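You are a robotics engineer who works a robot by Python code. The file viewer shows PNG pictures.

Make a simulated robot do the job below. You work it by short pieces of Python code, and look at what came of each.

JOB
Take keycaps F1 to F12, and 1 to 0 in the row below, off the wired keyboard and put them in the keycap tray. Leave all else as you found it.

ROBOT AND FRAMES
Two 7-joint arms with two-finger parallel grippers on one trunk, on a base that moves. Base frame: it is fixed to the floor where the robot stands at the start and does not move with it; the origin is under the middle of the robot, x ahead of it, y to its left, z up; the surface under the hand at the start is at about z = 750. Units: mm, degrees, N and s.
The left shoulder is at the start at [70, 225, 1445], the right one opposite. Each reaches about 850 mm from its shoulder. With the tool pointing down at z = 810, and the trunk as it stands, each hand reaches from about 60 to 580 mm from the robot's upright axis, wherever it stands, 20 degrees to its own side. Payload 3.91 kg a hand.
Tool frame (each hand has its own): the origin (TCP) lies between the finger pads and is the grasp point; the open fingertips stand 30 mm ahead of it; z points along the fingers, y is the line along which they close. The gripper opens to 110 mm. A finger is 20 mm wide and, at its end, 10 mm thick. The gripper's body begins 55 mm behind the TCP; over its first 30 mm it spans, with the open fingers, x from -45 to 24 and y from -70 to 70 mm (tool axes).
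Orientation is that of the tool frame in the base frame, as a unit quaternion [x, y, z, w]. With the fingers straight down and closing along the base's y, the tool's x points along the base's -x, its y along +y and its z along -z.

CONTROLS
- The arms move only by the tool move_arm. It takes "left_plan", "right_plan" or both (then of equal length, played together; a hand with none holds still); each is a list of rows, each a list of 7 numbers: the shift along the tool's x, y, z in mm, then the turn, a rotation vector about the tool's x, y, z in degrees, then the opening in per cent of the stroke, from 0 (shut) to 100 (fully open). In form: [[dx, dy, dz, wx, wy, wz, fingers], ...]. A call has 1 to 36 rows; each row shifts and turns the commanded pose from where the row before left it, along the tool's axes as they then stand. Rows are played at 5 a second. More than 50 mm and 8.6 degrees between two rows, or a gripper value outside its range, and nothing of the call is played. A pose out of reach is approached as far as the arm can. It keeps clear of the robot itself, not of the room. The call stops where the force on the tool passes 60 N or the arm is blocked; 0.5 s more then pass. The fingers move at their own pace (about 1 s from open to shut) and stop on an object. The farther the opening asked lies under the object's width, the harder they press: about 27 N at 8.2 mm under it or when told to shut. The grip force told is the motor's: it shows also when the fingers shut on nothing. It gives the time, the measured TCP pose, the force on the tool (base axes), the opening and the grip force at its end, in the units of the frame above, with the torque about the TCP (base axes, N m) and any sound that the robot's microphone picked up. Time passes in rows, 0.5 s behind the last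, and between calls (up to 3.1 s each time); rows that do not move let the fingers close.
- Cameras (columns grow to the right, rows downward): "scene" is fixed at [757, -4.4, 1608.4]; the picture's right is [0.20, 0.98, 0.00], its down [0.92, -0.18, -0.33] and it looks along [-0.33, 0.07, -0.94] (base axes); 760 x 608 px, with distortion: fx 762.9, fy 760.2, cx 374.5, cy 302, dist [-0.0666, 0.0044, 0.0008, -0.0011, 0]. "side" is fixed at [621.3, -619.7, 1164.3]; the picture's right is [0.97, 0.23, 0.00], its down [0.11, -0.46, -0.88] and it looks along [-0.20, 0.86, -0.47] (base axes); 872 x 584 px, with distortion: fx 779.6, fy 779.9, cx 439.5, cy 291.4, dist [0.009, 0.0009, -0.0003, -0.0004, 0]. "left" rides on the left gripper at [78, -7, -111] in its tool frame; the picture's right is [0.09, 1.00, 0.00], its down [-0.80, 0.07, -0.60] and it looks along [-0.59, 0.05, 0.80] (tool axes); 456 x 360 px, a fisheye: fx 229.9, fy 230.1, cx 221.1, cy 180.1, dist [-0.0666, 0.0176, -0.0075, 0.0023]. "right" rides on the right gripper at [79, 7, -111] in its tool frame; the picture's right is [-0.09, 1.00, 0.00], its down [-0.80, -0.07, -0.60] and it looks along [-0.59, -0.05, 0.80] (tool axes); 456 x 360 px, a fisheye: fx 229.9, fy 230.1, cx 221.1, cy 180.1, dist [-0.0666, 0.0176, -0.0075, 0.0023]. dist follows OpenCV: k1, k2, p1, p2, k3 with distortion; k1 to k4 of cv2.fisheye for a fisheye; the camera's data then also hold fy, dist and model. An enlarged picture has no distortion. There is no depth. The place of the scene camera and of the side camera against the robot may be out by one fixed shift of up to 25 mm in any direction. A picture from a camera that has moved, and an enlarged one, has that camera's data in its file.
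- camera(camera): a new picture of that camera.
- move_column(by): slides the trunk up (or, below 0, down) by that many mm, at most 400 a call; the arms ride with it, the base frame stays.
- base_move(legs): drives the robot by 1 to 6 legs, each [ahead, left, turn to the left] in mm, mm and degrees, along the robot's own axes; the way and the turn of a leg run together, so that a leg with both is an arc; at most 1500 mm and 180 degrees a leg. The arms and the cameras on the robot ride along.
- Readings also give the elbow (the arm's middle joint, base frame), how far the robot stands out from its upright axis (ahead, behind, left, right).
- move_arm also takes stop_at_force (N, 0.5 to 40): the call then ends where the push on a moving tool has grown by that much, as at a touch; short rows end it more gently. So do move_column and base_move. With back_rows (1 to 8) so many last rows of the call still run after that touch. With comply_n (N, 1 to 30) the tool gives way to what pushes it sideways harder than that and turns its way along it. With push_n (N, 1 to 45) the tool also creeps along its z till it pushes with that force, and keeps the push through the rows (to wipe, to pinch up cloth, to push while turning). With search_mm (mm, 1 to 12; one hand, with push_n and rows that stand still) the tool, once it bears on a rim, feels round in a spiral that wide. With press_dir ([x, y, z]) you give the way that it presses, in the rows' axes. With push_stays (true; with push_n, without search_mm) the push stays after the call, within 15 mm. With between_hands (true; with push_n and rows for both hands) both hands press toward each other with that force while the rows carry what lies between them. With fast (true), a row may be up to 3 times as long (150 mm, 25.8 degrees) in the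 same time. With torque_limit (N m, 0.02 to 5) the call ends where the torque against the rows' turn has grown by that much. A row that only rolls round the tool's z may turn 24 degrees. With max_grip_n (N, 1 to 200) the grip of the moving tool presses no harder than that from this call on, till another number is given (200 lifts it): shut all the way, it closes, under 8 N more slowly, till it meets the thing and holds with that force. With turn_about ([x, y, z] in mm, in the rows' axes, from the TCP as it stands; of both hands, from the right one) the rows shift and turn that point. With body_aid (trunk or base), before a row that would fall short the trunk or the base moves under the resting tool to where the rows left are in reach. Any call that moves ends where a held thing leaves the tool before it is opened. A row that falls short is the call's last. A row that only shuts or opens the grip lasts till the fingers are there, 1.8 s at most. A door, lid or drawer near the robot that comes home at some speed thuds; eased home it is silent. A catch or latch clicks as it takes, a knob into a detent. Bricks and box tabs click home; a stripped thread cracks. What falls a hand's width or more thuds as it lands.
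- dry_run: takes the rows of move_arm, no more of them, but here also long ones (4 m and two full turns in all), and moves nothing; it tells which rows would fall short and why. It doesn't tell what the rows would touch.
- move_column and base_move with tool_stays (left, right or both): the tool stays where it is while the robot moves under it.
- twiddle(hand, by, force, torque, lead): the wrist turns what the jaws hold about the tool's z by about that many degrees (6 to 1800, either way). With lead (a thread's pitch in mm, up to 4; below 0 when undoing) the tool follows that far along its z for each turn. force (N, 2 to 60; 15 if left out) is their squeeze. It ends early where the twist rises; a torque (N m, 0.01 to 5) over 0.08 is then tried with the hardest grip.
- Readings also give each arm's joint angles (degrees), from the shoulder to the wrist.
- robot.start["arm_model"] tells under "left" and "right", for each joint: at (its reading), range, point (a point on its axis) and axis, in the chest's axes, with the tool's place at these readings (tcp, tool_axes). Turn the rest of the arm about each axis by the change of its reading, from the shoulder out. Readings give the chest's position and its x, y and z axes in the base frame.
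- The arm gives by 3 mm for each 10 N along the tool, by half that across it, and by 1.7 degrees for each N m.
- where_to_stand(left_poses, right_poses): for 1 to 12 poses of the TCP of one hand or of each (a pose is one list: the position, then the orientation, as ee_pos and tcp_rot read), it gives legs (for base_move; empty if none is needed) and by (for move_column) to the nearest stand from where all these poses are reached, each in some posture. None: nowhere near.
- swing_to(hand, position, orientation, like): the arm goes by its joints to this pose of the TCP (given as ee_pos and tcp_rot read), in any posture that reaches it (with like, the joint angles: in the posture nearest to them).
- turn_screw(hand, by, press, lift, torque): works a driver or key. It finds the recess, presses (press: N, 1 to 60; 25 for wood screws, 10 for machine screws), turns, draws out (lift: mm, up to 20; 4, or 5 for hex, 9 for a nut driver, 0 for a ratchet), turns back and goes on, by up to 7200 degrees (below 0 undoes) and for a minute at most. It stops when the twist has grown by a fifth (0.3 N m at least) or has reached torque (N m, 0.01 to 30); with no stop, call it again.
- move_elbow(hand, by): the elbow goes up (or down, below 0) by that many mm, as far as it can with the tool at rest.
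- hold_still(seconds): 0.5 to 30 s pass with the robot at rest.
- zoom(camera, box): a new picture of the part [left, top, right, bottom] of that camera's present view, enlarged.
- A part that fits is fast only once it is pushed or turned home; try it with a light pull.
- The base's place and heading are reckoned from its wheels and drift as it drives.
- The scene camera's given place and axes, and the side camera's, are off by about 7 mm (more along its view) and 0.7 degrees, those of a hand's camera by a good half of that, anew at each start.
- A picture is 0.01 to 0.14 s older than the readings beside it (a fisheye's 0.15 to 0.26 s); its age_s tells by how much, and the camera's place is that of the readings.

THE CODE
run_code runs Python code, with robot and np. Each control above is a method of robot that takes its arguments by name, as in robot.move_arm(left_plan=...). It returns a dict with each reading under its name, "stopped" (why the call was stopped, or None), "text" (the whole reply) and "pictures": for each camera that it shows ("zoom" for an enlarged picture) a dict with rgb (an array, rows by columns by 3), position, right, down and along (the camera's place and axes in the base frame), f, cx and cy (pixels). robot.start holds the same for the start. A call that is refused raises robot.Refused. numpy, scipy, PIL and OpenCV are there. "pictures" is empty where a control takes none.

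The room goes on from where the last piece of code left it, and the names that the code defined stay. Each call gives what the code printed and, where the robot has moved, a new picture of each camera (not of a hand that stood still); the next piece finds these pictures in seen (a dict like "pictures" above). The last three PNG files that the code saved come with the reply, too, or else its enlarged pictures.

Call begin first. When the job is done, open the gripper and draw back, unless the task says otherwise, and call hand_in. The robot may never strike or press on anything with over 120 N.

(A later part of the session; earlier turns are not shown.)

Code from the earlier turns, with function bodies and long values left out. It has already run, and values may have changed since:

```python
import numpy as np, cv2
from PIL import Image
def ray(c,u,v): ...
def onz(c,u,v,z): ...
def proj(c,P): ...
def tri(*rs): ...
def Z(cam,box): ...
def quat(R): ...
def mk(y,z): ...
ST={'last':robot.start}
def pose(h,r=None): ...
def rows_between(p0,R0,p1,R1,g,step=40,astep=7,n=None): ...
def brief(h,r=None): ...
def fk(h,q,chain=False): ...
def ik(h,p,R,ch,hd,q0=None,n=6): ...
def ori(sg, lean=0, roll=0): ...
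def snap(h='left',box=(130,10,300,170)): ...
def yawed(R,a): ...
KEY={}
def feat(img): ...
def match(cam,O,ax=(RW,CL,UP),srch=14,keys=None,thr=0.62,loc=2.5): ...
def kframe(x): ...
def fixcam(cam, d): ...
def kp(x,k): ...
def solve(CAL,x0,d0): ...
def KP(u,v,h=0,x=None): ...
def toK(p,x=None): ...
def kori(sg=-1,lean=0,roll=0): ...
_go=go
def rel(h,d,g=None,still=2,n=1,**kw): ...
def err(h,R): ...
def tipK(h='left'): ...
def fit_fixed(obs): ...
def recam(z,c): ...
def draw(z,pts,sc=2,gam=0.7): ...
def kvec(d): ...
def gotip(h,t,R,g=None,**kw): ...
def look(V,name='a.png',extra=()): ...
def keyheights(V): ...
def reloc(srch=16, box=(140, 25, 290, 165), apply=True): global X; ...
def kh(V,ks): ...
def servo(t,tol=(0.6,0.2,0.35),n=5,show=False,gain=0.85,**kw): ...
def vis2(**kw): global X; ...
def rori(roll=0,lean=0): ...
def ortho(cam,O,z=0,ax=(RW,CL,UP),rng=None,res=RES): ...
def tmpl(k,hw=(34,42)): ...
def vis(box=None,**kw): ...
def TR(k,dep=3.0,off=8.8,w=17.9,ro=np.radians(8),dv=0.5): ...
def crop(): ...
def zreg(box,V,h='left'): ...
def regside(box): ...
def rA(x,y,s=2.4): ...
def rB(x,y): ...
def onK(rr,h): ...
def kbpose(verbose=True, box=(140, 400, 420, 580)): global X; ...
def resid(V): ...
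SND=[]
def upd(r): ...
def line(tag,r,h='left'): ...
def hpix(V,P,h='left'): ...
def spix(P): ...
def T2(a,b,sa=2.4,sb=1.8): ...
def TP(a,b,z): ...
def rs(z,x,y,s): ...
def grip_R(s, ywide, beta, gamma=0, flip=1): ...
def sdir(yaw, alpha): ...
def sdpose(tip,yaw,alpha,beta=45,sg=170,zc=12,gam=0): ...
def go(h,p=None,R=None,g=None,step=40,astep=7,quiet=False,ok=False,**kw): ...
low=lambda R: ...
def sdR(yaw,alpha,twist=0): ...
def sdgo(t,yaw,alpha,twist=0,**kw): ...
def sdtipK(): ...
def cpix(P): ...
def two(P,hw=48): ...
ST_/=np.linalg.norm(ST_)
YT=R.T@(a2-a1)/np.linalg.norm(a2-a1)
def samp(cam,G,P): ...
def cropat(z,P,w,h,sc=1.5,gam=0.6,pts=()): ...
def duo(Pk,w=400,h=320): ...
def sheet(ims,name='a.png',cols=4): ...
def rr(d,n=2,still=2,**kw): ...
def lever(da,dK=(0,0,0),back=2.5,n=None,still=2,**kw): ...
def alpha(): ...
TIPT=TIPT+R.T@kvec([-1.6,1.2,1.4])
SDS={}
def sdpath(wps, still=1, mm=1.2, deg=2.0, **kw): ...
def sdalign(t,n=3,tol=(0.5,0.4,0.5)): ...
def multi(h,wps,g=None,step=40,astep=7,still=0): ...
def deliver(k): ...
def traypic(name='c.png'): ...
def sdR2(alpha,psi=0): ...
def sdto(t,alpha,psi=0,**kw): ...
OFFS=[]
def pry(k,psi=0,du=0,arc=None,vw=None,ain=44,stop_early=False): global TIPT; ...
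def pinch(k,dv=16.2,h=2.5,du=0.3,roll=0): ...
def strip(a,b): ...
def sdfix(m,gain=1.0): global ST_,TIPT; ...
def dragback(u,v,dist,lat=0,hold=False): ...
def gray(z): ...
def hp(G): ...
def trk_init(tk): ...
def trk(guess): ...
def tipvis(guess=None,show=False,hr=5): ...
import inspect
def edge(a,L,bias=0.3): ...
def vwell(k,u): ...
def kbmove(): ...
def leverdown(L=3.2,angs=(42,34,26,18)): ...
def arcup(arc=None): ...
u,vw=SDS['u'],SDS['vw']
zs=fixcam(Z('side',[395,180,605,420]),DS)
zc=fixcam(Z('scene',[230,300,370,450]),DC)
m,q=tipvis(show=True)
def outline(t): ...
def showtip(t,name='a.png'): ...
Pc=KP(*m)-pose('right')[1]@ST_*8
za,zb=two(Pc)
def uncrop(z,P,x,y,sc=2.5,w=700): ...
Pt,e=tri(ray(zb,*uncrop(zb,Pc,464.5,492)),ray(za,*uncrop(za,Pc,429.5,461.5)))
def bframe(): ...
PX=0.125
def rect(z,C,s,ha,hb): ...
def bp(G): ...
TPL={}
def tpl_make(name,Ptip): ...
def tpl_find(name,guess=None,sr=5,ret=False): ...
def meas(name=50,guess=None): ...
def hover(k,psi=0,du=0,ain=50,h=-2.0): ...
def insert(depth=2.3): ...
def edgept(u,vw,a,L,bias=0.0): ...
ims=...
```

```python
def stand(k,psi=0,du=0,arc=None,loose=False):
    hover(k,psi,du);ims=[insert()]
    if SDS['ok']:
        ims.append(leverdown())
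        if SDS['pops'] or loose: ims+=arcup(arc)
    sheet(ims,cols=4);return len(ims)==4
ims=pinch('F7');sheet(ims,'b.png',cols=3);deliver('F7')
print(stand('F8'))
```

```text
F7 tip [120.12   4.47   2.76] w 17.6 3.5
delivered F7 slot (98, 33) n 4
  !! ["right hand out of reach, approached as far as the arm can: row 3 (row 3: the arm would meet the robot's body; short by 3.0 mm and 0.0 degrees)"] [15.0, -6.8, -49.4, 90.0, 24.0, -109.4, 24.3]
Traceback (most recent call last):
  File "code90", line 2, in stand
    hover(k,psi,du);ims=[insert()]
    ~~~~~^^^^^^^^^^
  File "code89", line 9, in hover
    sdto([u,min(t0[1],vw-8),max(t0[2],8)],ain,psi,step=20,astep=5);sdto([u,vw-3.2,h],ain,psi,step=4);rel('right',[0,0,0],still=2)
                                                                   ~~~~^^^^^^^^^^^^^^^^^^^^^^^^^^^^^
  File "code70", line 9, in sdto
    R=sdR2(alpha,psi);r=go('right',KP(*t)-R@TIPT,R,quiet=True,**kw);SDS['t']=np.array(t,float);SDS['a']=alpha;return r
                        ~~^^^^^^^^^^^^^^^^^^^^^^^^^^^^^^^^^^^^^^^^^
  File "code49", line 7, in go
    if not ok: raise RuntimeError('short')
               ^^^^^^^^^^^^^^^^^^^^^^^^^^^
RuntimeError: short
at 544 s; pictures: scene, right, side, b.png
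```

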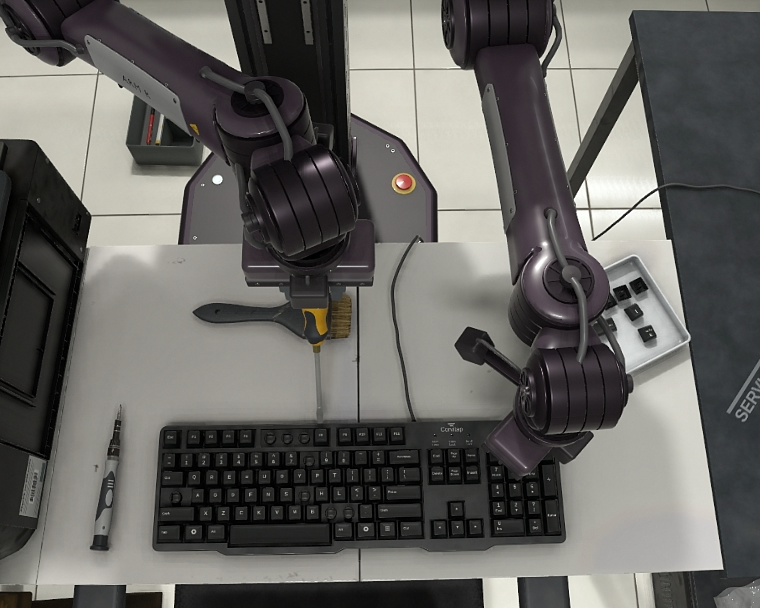

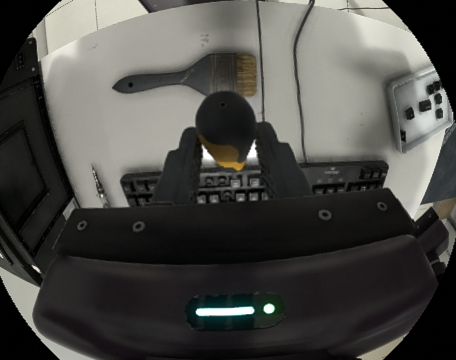

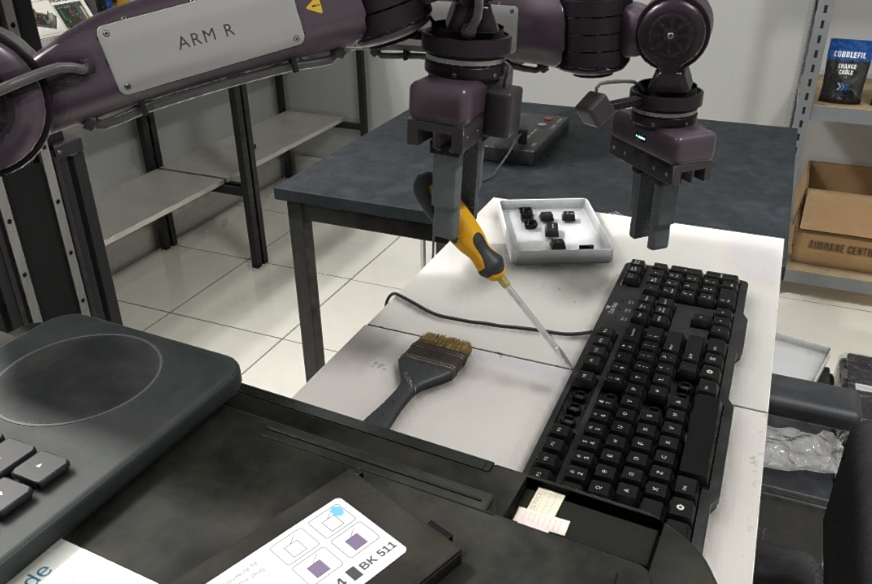

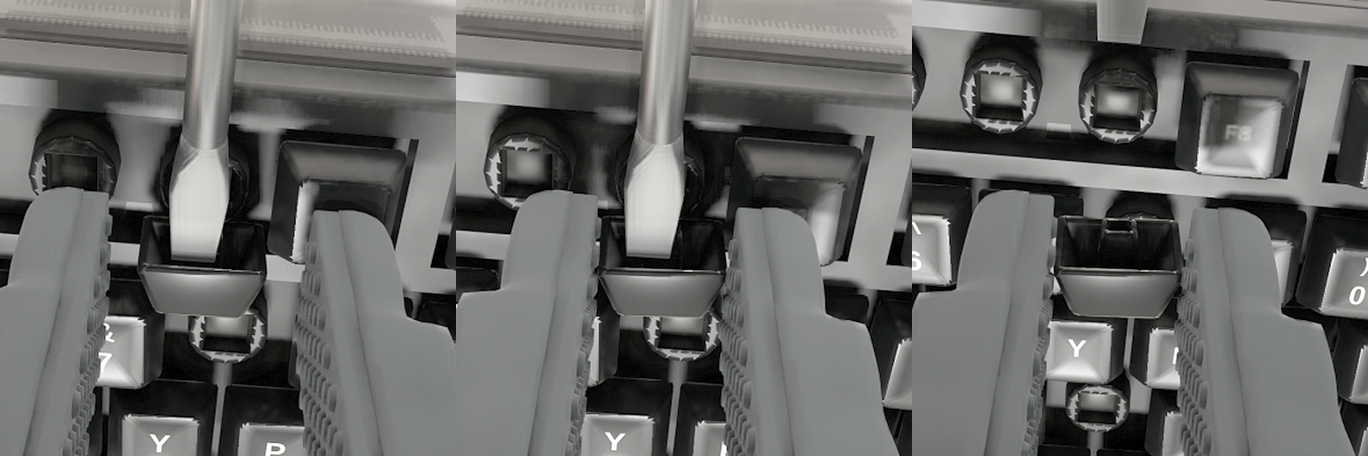

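```python
r=upd(robot.move_column(by=35));print(r['text'][-900:])
print(stand('F8'));print(ST['last']['right_joint angles'])
```

```text
time: 544.8
left_ee_pos: [641.5, 161.9, 882.2]
left_tcp_rot: [-0.304, 0.953, 0.001, 0.002]
left_ft_force: [0.5, -0.2, 0.1]
left_moment: [-0.02, -0.01, 0.01]
left_gripper_width: 22.5
left_grasp_force: 0.0
left_joint angles: [13.9, 2.0, 8.8, 79.3, -7.8, -92.9, 45.7]
left_elbow: [276.1, 186.5, 1078.2]
right_ee_pos: [473.5, -24.7, 961.0]
right_tcp_rot: [0.085, 0.996, -0.012, -0.026]
right_ft_force: [0.6, 0.9, -1.0]
right_moment: [0.02, 0.03, 0.01]
right_gripper_width: 33.9
right_grasp_force: 27.6
right_joint angles: [15.0, -6.8, -49.4, 90.1, 24.1, -109.6, 24.2]
right_elbow: [192.9, -219.8, 1077.7]
trunk travel left (down, up): [-855.0, 85.0]
robot x, y, heading: [71.8, -16.0, -11.3]
stands out: [580.0, 265.0, 342.0, 284.0]
chest position: [77.7, -12.5, 1359.7]
chest axes: [[0.9794, -0.2021, -0.0038], [0.2021, 0.9794, -0.0012], [0.0039, 0.0005, 1.0]]
  !! ["right hand out of reach, approached as far as the arm can: row 4 (row 4: the arm would meet the robot's body; short by 4.0 mm and 0.0 degrees)"] [14.6, -6.9, -49.9, 88.7, 24.1, -108.2, 24.5]
Traceback (most recent call last):
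  File "code90", line 2, in stand
    hover(k,psi,du);ims=[insert()]
    ~~~~~^^^^^^^^^^
  File "code89", line 9, in hover
    sdto([u,min(t0[1],vw-8),max(t0[2],8)],ain,psi,step=20,astep=5);sdto([u,vw-3.2,h],ain,psi,step=4);rel('right',[0,0,0],still=2)
                                                                   ~~~~^^^^^^^^^^^^^^^^^^^^^^^^^^^^^
  File "code70", line 9, in sdto
    R=sdR2(alpha,psi);r=go('right',KP(*t)-R@TIPT,R,quiet=True,**kw);SDS['t']=np.array(t,float);SDS['a']=alpha;return r
                        ~~^^^^^^^^^^^^^^^^^^^^^^^^^^^^^^^^^^^^^^^^^
  File "code49", line 7, in go
    if not ok: raise RuntimeError('short')
               ^^^^^^^^^^^^^^^^^^^^^^^^^^^
RuntimeError: short
at 546 s; pictures: scene, right, left, side, 965_zoom.png
```

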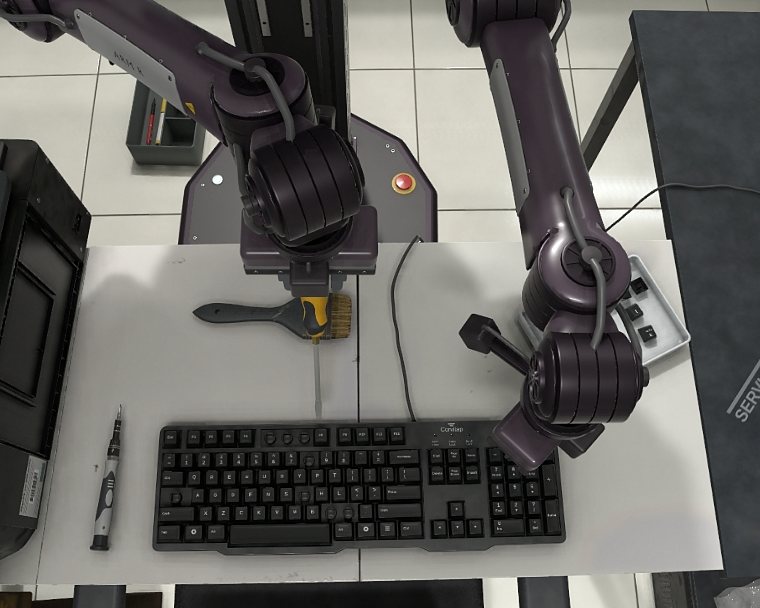

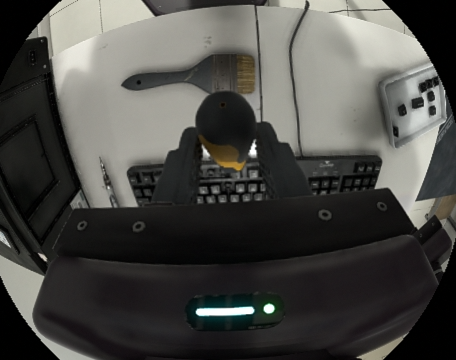

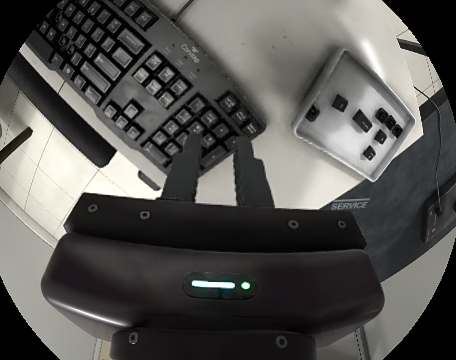

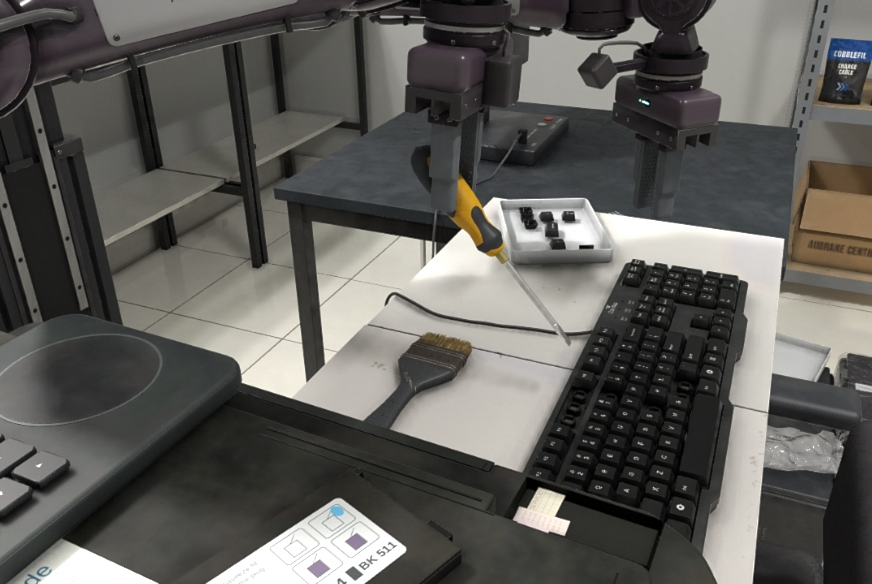

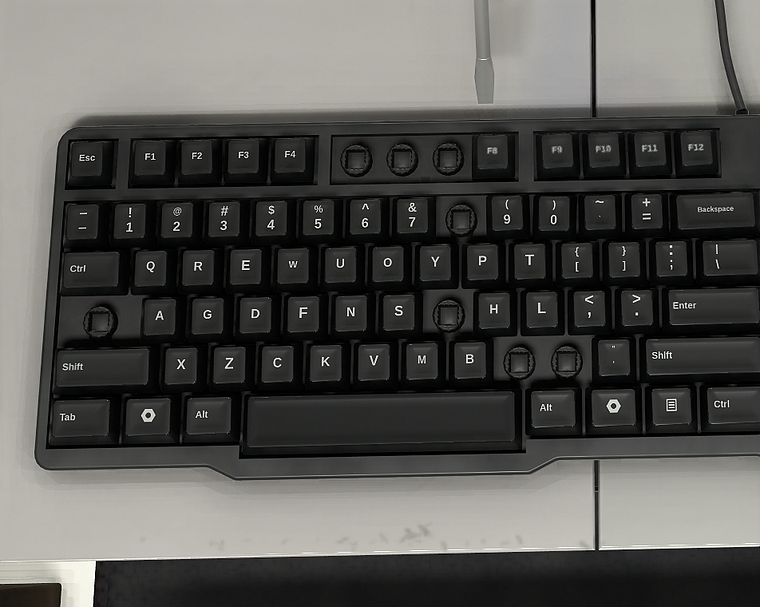

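```python
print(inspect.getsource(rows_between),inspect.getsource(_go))
p,R=pose('right');u,vw=SDS['u'],SDS['vw']
R1=sdR2(50,0);rows=rows_between(p,R,KP(u,vw+3,-10)-R1@TIPT,R1,0,10,5)
print(robot.dry_run(right_plan=rows)['text'])
r=upd(robot.move_elbow(hand='right',by=15));print(r['right_elbow'],r['right_joint angles'],sdtipK())
p,R=pose('right');rows=rows_between(p,R,KP(u,vw+3,-10)-R1@TIPT,R1,0,10,5)
print(robot.dry_run(right_plan=rows)['text'])
```

```text
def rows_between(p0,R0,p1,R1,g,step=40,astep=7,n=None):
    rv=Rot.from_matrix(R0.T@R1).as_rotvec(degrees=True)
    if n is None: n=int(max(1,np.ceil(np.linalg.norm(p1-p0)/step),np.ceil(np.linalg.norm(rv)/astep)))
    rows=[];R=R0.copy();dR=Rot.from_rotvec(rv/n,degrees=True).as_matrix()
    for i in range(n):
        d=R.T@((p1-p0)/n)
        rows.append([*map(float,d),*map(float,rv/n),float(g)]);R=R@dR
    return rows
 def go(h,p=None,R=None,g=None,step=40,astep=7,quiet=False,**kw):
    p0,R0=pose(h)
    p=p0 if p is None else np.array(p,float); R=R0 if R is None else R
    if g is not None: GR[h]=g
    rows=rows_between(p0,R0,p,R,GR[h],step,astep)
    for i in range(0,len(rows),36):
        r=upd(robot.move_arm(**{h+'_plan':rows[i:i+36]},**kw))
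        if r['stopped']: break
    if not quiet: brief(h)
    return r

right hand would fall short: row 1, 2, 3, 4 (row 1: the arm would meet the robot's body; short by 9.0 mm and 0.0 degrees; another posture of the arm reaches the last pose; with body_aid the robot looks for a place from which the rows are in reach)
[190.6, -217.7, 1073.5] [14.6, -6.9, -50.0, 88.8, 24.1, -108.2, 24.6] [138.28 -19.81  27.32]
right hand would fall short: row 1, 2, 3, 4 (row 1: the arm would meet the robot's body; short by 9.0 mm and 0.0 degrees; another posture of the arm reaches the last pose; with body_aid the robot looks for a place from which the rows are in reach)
at 547 s; pictures: scene, side
```

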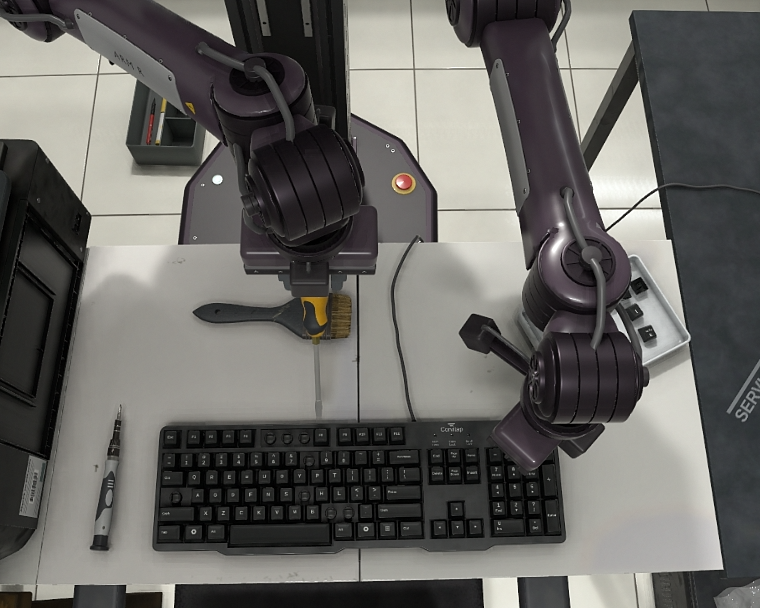

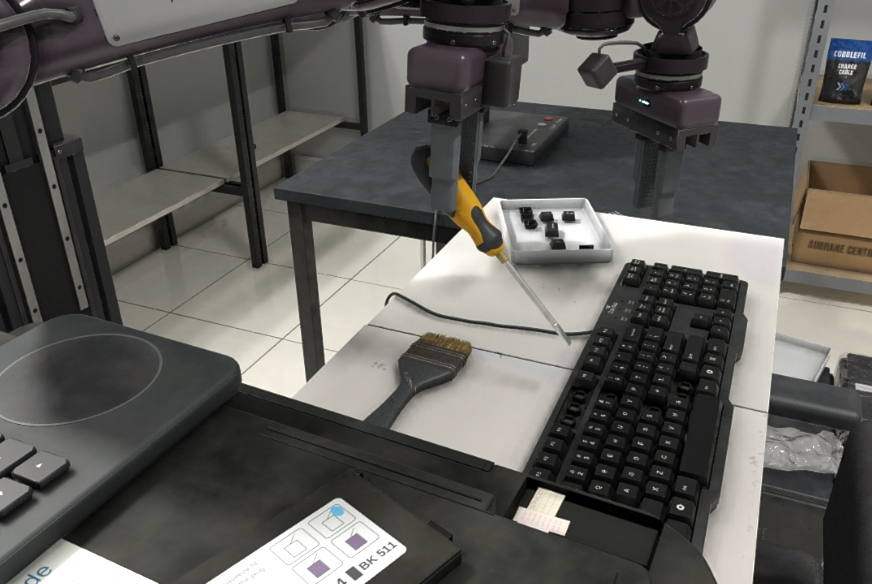

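```python
print(r['text'][:300],r['stopped'])
sdto([u-35,vw-8,25],40,step=15,astep=5);r=ST['last'];print(r['right_elbow'],r['right_joint angles'])
r=upd(robot.move_elbow(hand='right',by=25));print(r['text'][:200],r['right_elbow'],r['right_joint angles'],sdtipK())
def dry(wps,h='right'):
    p,R=pose(h);rows=[]
    for t,a,psi in wps:
        R1=sdR2(a,psi);p1=KP(*t)-R1@TIPT;rows+=rows_between(p,R,p1,R1,0,40,8);p,R=p1,R1
    return robot.dry_run(right_plan=rows)['text']
for k in ['F8','F9','F12']:
    uu=KEY[k][0];print(k,dry([((uu,vw-8,8),50,0),((uu,vw+3,-10),50,0),((uu,vw+3,-8),18,0),((uu,vw+14,4),18,0),((uu,vw-8,9),18,0)]))
```

```text
time: 546.6
left_ee_pos: [640.7, 160.9, 883.5]
left_tcp_rot: [-0.304, 0.953, 0.0, 0.002]
left_ft_force: [0.6, -0.1, 0.2]
left_moment: [0.03, 0.02, 0.03]
left_gripper_width: 22.5
left_grasp_force: 0.1
left_joint angles: [13.9, 2.0, 8.8, 79.4, -7.8, -92.9, 45.7]
left_elbow: [276.1, 186.5, 1078.2]
righ None
[153.0, -269.7, 1064.8] [9.1, 5.2, -55.9, 100.4, 26.1, -99.4, 28.2]
time: 548.3
left_ee_pos: [640.6, 160.8, 883.7]
left_tcp_rot: [-0.303, 0.953, 0.0, 0.002]
left_ft_force: [-0.9, 0.0, 0.8]
left_moment: [-0.06, -0.02, 0.03]
left_gripper_width: 22.5
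left_grasp_force: 0. [153.0, -269.7, 1064.8] [9.2, 5.2, -55.9, 100.3, 26.1, -99.4, 28.2] [102.61 -20.2   25.57]
F8 right hand would fall short: row 3 (row 3: the arm would meet the robot's body; short by 19.0 mm and 0.0 degrees; another posture of the arm reaches the last pose; with body_aid the robot looks for a place from which the rows are in reach)
F9 right hand would fall short: row 2, 3 (row 2: the arm would meet the robot's body; short by 18.0 mm and 3.0 degrees; another posture of the arm reaches the last pose; with body_aid the robot looks for a place from which the rows are in reach)
F12 right hand would fall short: row 3, 4, 5 (row 3: the arm would meet the robot's body; short by 31.0 mm and 2.0 degrees; another posture of the arm reaches the last pose; with body_aid the robot looks for a place from which the rows are in reach)
at 548 s; pictures: scene, right, side
```

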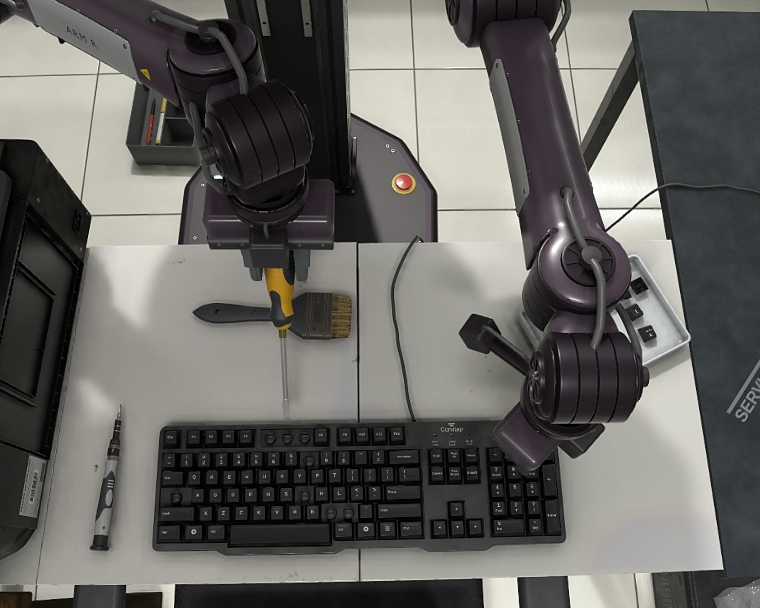

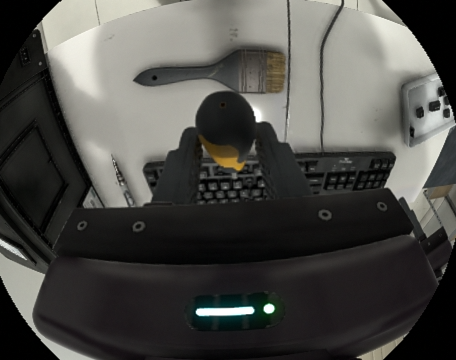

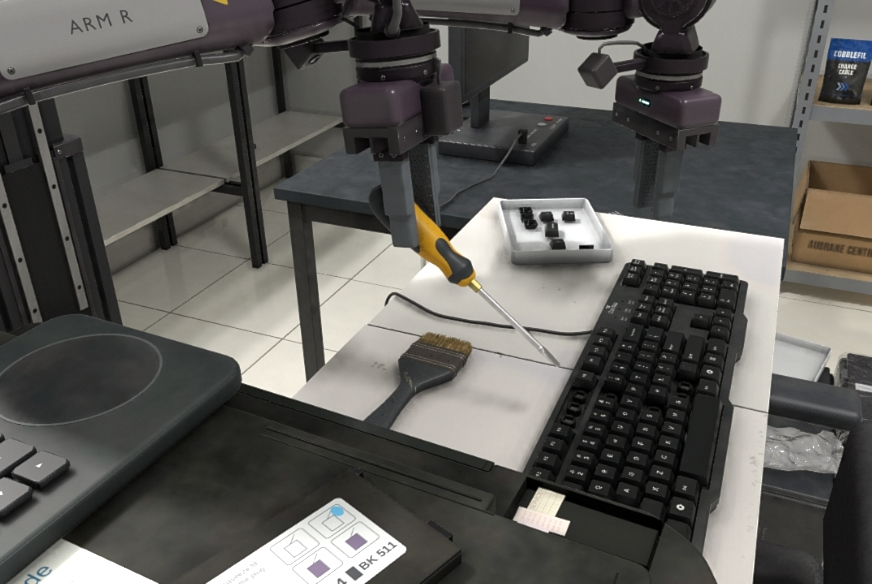

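```python
sdto([70,vw-8,50],45,step=15,astep=5)
r=upd(robot.move_column(by=-35));print(r['chest position'],sdtipK(),toK(pose('left')[0]))
for k in ['F4','F1']:
    uu=KEY[k][0];print(k,dry([((uu,vw-8,8),50,0),((uu,vw+3,-10),50,0),((uu,vw+3,-8),18,0),((uu,vw+14,4),18,0),((uu,vw-8,9),18,0)]))
print(stand('F4'));print(ST['last']['right_joint angles'],ST['last']['right_elbow'])
```

```text
[75.7, -14.3, 1325.3] [ 69.44 -19.42  15.73] [349.55  10.15  73.37]
F4 every row is in reach
F1 every row is in reach
F4 hover [ 0.9  -2.34  0.78] off model [0.19 1.51 1.5 ] [0.9, 0.82]
  aim [ 0.  -1.3 -5.8] true [ 0.71 -1.73 -5.19] [0.91, 0.82] kb [ 0. -0.]
  aim [ 0.   0.7 -7.7] true [-1.12  0.78 -7.7 ] [0.87, 0.77] kb [-0.  0.]
  aim [ 0.   2.6 -9.7] true [-0.3   2.93 -9.68] [0.83, 0.73] kb [0. 0.]
  pops 0 kb [0. 0.]
False
[24.9, 29.0, -90.4, 106.3, 20.5, -77.3, 68.9] [179.7, -397.5, 1076.0]
at 562 s; pictures: scene, right, left, side, a.png
```

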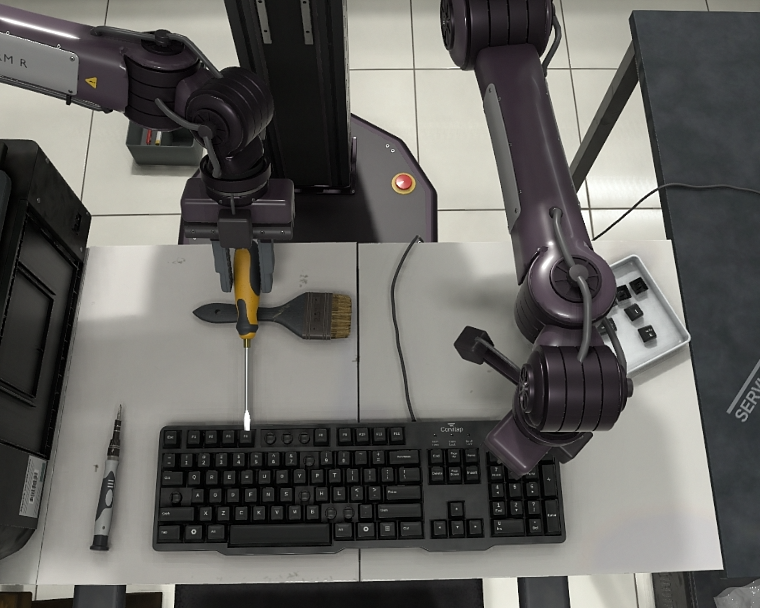

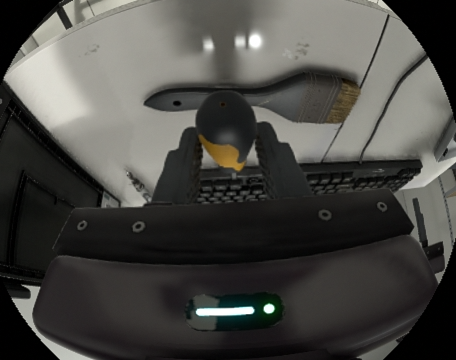

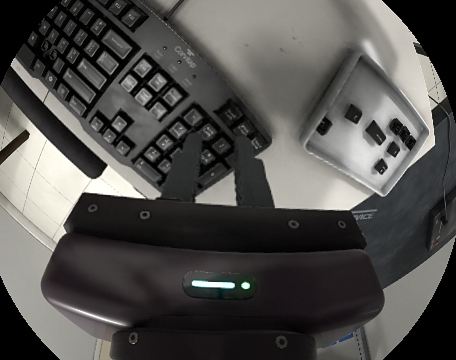

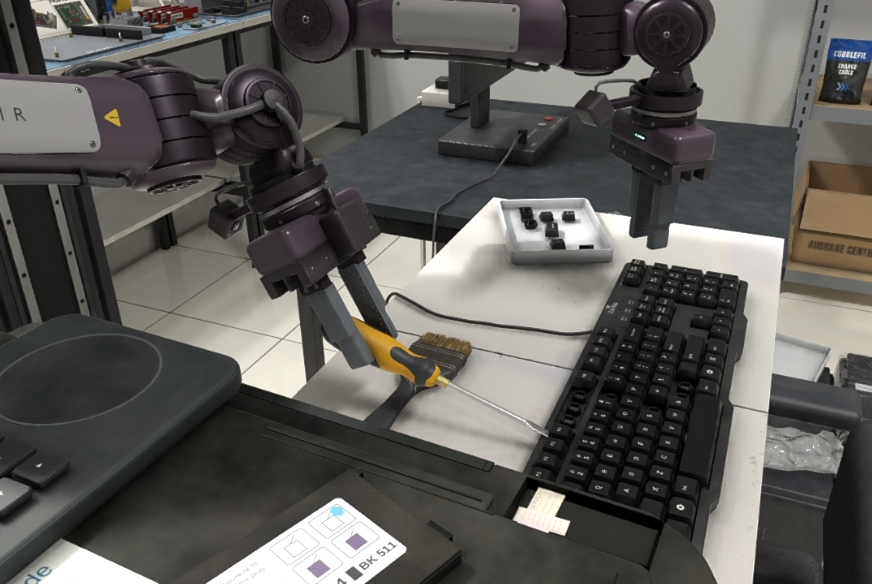

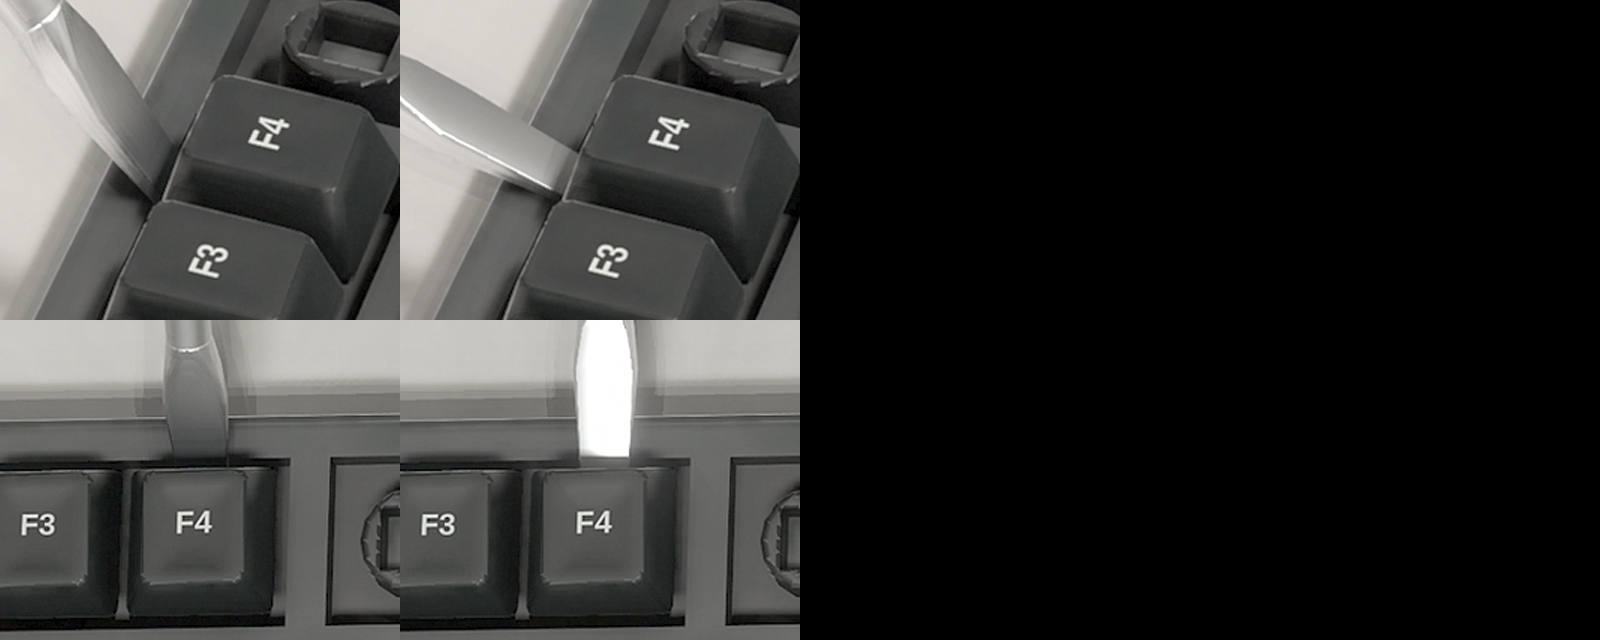

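```python
print(SDS['t']-[SDS['u'],SDS['vw'],0],sdtipK()-[SDS['u'],SDS['vw'],0],ST['last']['right_mean force'],alpha())
showtip(SDS['t'])
```

```text
[ 0.    2.99 -8.29] [ -0.56   2.2  -11.27] [0.08, 0.02, -0.51] 17.894325394915462
at 562 s; pictures: a.png
```

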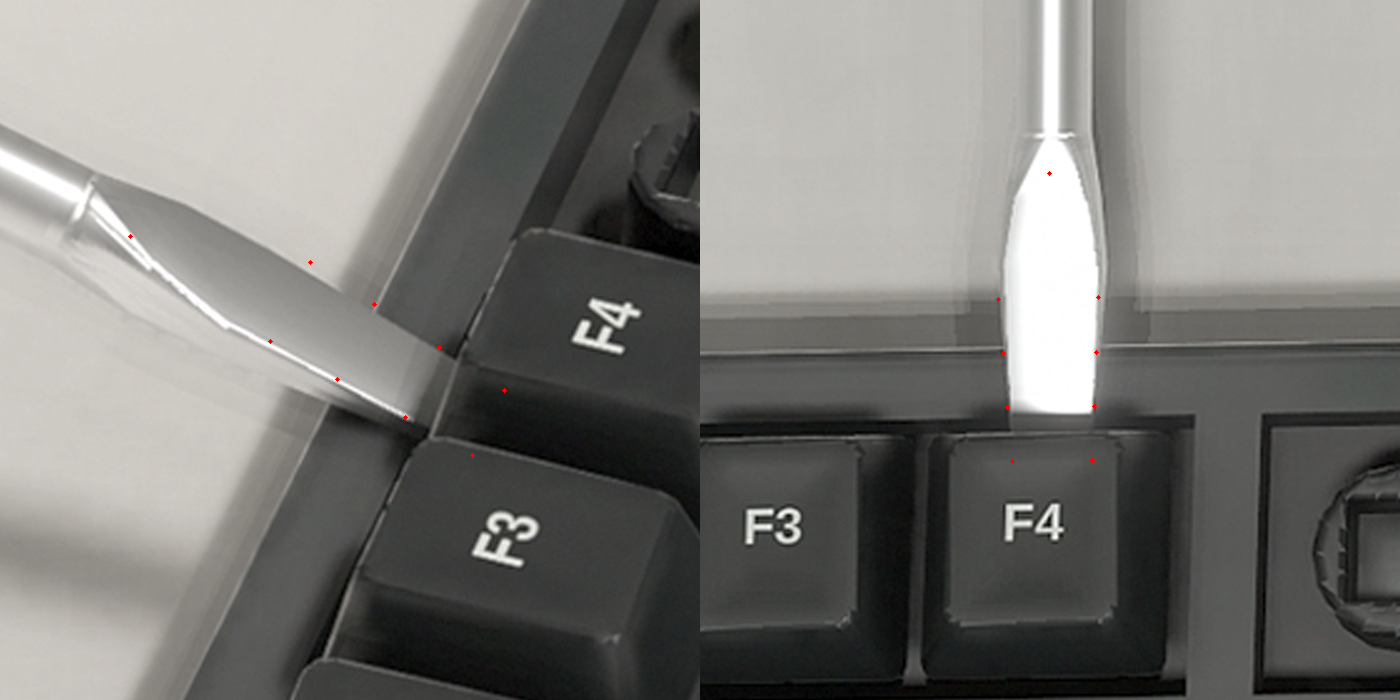

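```python
u,vw=SDS['u'],SDS['vw']
sdpath([(u,vw-0.5,-6.8,18),(u,vw-2.0,-2.0,18)],still=3);kbpose()
CAL={};ims=[]
for a_ in (18,26,34,42):
    if a_!=18: sdpath([(*SDS['t'],a_)],still=3)
    m,q=tipvis(guess=SDS['t'],show=True,hr=3.5)
    s,y,n=bframe();Pc=KP(*SDS['t'])-s*14;zz=two(Pc);CAL[a_]=dict(z=zz,f=(s,y,n),m=m,P=KP(*SDS['t']))
    P=CAL[a_]['P'];pts=outline(m)
    ims.append(np.vstack([cropat(zz[1],P,400,400,4,0.7,pts),cropat(zz[0],P,400,400,4,0.7,pts)]))
sheet(ims,cols=4)
```

```text
kb 51 [-0. -0.  0.] 0.17 off start [-3.31  3.12] [-3.52 -9.94]
tip [ 56.79 -15.54  -1.99] model [ 56.36 -15.65  -5.03] q 58 19 32
tip [ 56.7  -16.2   -2.07] model [ 56.35 -17.    -4.93] q 55 21 30
tip [ 55.54 -15.33  -2.57] model [ 55.41 -17.25  -4.42] q 51 35 -4
tip [ 55.9  -14.7   -2.46] model [ 55.64 -15.69  -4.19] q 51 33 -3
at 569 s; pictures: scene, right, side, a.png
```

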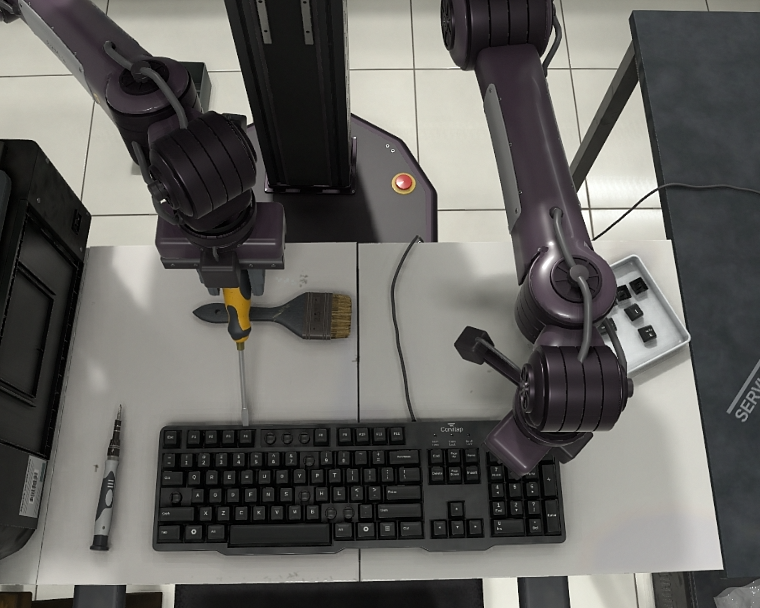

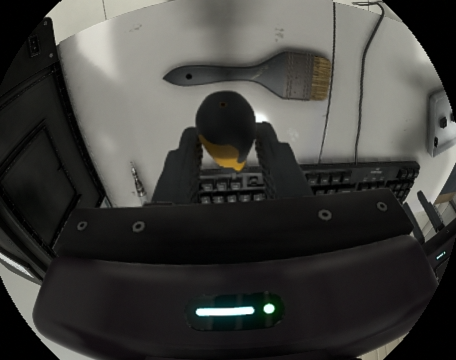

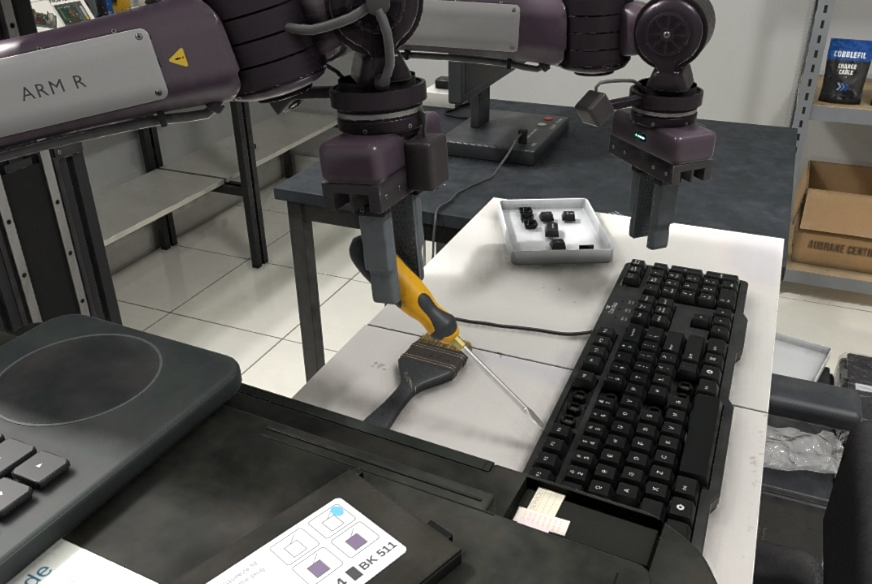

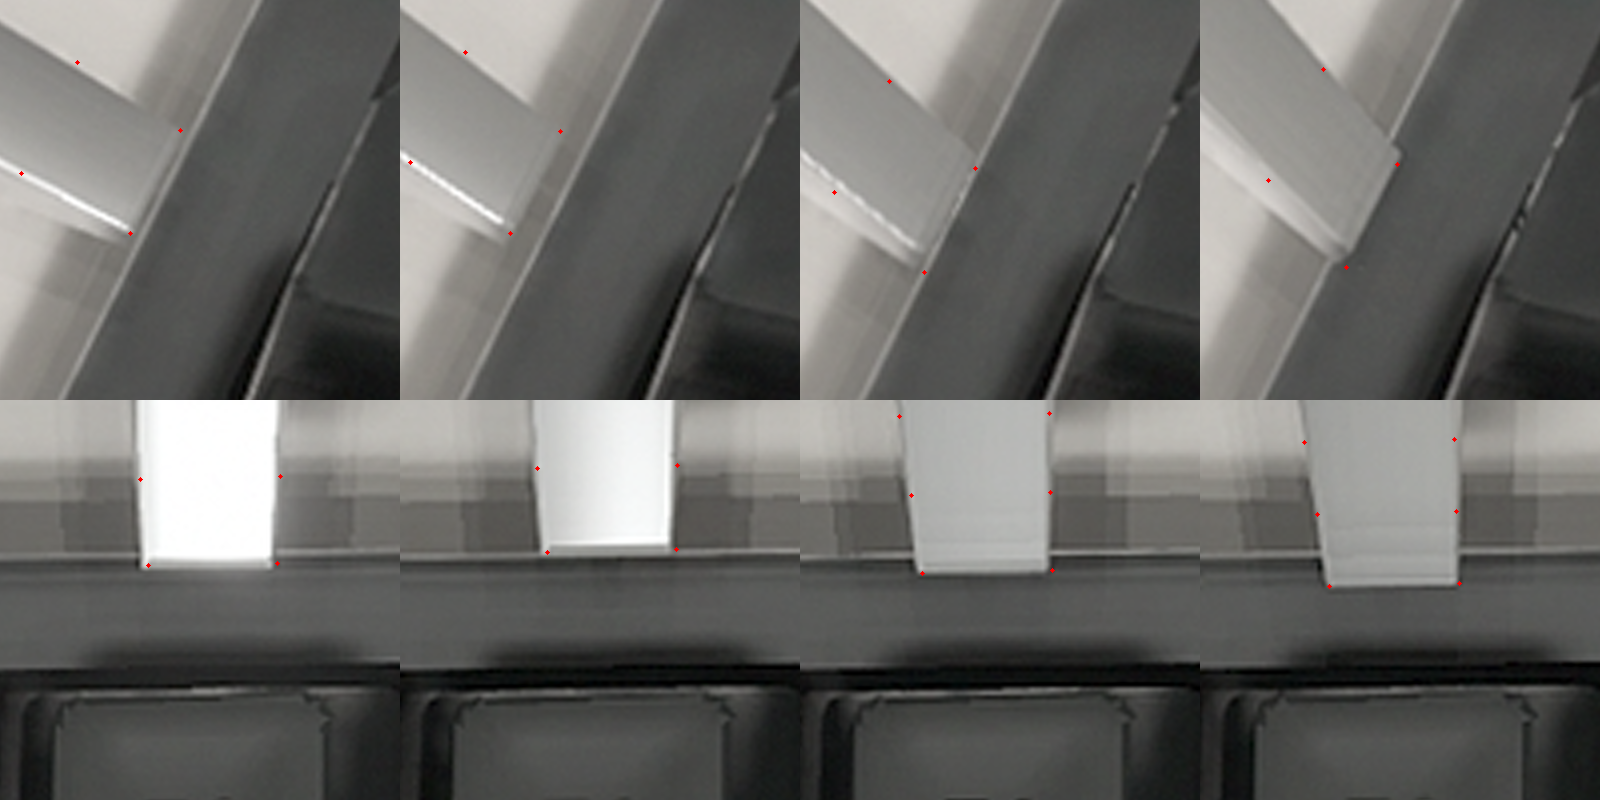

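```python
man={18:((157,182),(208,167)),26:((135.5,179),(208,151)),34:((148.5,206),(184,173)),42:((176,201.5),(193,185))}
for a_,(sd_,sc_) in man.items():
    c=CAL[a_];za,zb=c['z'];P=c['P'];s=c['f'][0]
    Pt,e=tri(ray(zb,*uncrop(zb,P,*sd_,sc=4,w=400)),ray(za,*uncrop(za,P,*sc_,sc=4,w=400)));print(a_,toK(Pt),c['m'],e)
    C=Pt-s*17;T=[]
    for z in (za,zb):
        G,b=rect(z,C,s,12,8);H=bp(G);ca,cb=G.shape[0]//2,G.shape[1]//2;ha,hb=int(7.5/PX),int(3.6/PX)
        T.append(H[ca-ha:ca+ha+1,cb-hb:cb+hb+1].copy())
    TPL[a_]=T;c['Pt']=Pt
Image.fromarray(cv2.resize(np.clip(np.hstack([t for a_ in (50,42,34,26,18) for t in TPL[a_]])*3+128,0,255).astype(np.uint8),None,fx=2.5,fy=2.5)).save('b.png')
t=meas(42);print(t,SDS['qs']);sdfix(t,0.9);print(TIPT)
def hover(k,psi=0,du=0,ain=50,h=-2.0):
    kbpose(False)
    u=KEY[k][0]+du;vw=vwell(k,u);SDS.update(vw=vw,u=u,k=k,ain=ain,psi=psi)
    t0=sdtipK()
    if abs(t0[0]-u)>3 or t0[2]>3: sdto([u,min(t0[1],vw-8),max(t0[2],8)],ain,psi,step=20,astep=5)
    sdto([u,vw-3.2,h],ain,psi,step=4,astep=4);rel('right',[0,0,0],still=2)
    m=meas(ain);off=m-sdtipK();print(k,'hover',np.round(m-[u,vw,0],2),'off model',np.round(off,2),SDS['qs']);assert np.linalg.norm(off)<4.5
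    SDS['t']=m;OFFS.append(off);sdfix(m-BOFF,0.5)
    return duo([u,vw+3,-5])
BOFF=np.zeros(3)
def leverdown(L=3.3,angs=(42,34,26,18)):
    u,vw=SDS['u'],SDS['vw'];n0=len(SND);tot=np.zeros(2)
    for a in angs:
        w=np.array(edgept(u,vw,a,L));sdpath([w],still=2);d=kbmove();tot+=d
        t,qs,e=tpl_find(a,w[:3],sr=3.5);s=np.array([0,np.cos(np.radians(a)),-np.sin(np.radians(a))]);n=np.array([0,-s[2],s[1]])
        ds,dn=(t-w[:3])@s,(t-w[:3])@n;good=min(qs)>0.5 and e<0.5 and abs(ds)<2.5 and abs(dn)<2
        print('  a',a,'true',np.round(t-[u,vw,0],2),'ds %.2f dn %.2f'%(ds,dn),qs,e,'kb',np.round(d,2),'' if good else 'BAD')
        assert np.abs(tot).max()<2.5,tot
        if good: SDS['t']=w[:3]+s*(ds*0.85 if d[1]<0.25 else max(ds,0))+n*dn*0.3
    pops=sum(l.count('pop') for t_,l in SND[n0:]);print('  pops',pops,'kb',tot);SDS['pops']=pops
    return duo([u,vw+3,-5])
print(stand('F4'))
```

```text
18 [ 56.56 -15.38  -1.8 ] [ 56.79 -15.54  -1.99] [0.02, 0.02]
26 [ 56.52 -16.11  -1.83] [ 56.7  -16.2   -2.07] [0.02, 0.02]
34 [ 55.44 -15.25  -1.96] [ 55.54 -15.33  -2.57] [0.11, 0.11]
42 [ 55.9  -14.55  -1.84] [ 55.9  -14.7   -2.46] [0.01, 0.01]
[ 55.78 -14.5   -1.73] [0.99, 0.98]
[-116.31    3.69  141.32]
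F4 hover [ 1.02 -2.83 -1.25] off model [-0.43  0.93  0.89] [0.91, 0.83]
  aim [ 0.  -1.3 -5.8] true [-0.15 -0.3  -5.98] [0.88, 0.83] kb [-0.  0.]
  aim [ 0.   0.7 -7.7] true [ 0.57  0.9  -7.46] [0.86, 0.81] kb [ 0. -0.]
  aim [ 0.   2.6 -9.7] true [ 0.19  2.54 -9.01] [0.82, 0.76] kb [0. 0.]
  a 42 true [-0.61  3.55 -9.54] ds 0.56 dn 0.67 [0.85, 0.91] 0.02 kb [0. 0.] 
  a 34 true [-2.1   2.96 -8.76] ds -0.19 dn 0.44 [0.89, 0.96] 0.02 kb [-0.01  0.13] 
  a 26 true [-1.64  2.28 -8.01] ds -1.00 dn 0.37 [0.94, 0.97] 0.05 kb [ 0. -0.] 
  a 18 true [-1.21  2.53 -7.77] ds -0.70 dn 0.34 [0.97, 0.98] 0.01 kb [-0.    0.04] 
  pops 0 kb [-0.01  0.17]
False
at 581 s; pictures: scene, right, side, b.png, a.png
```

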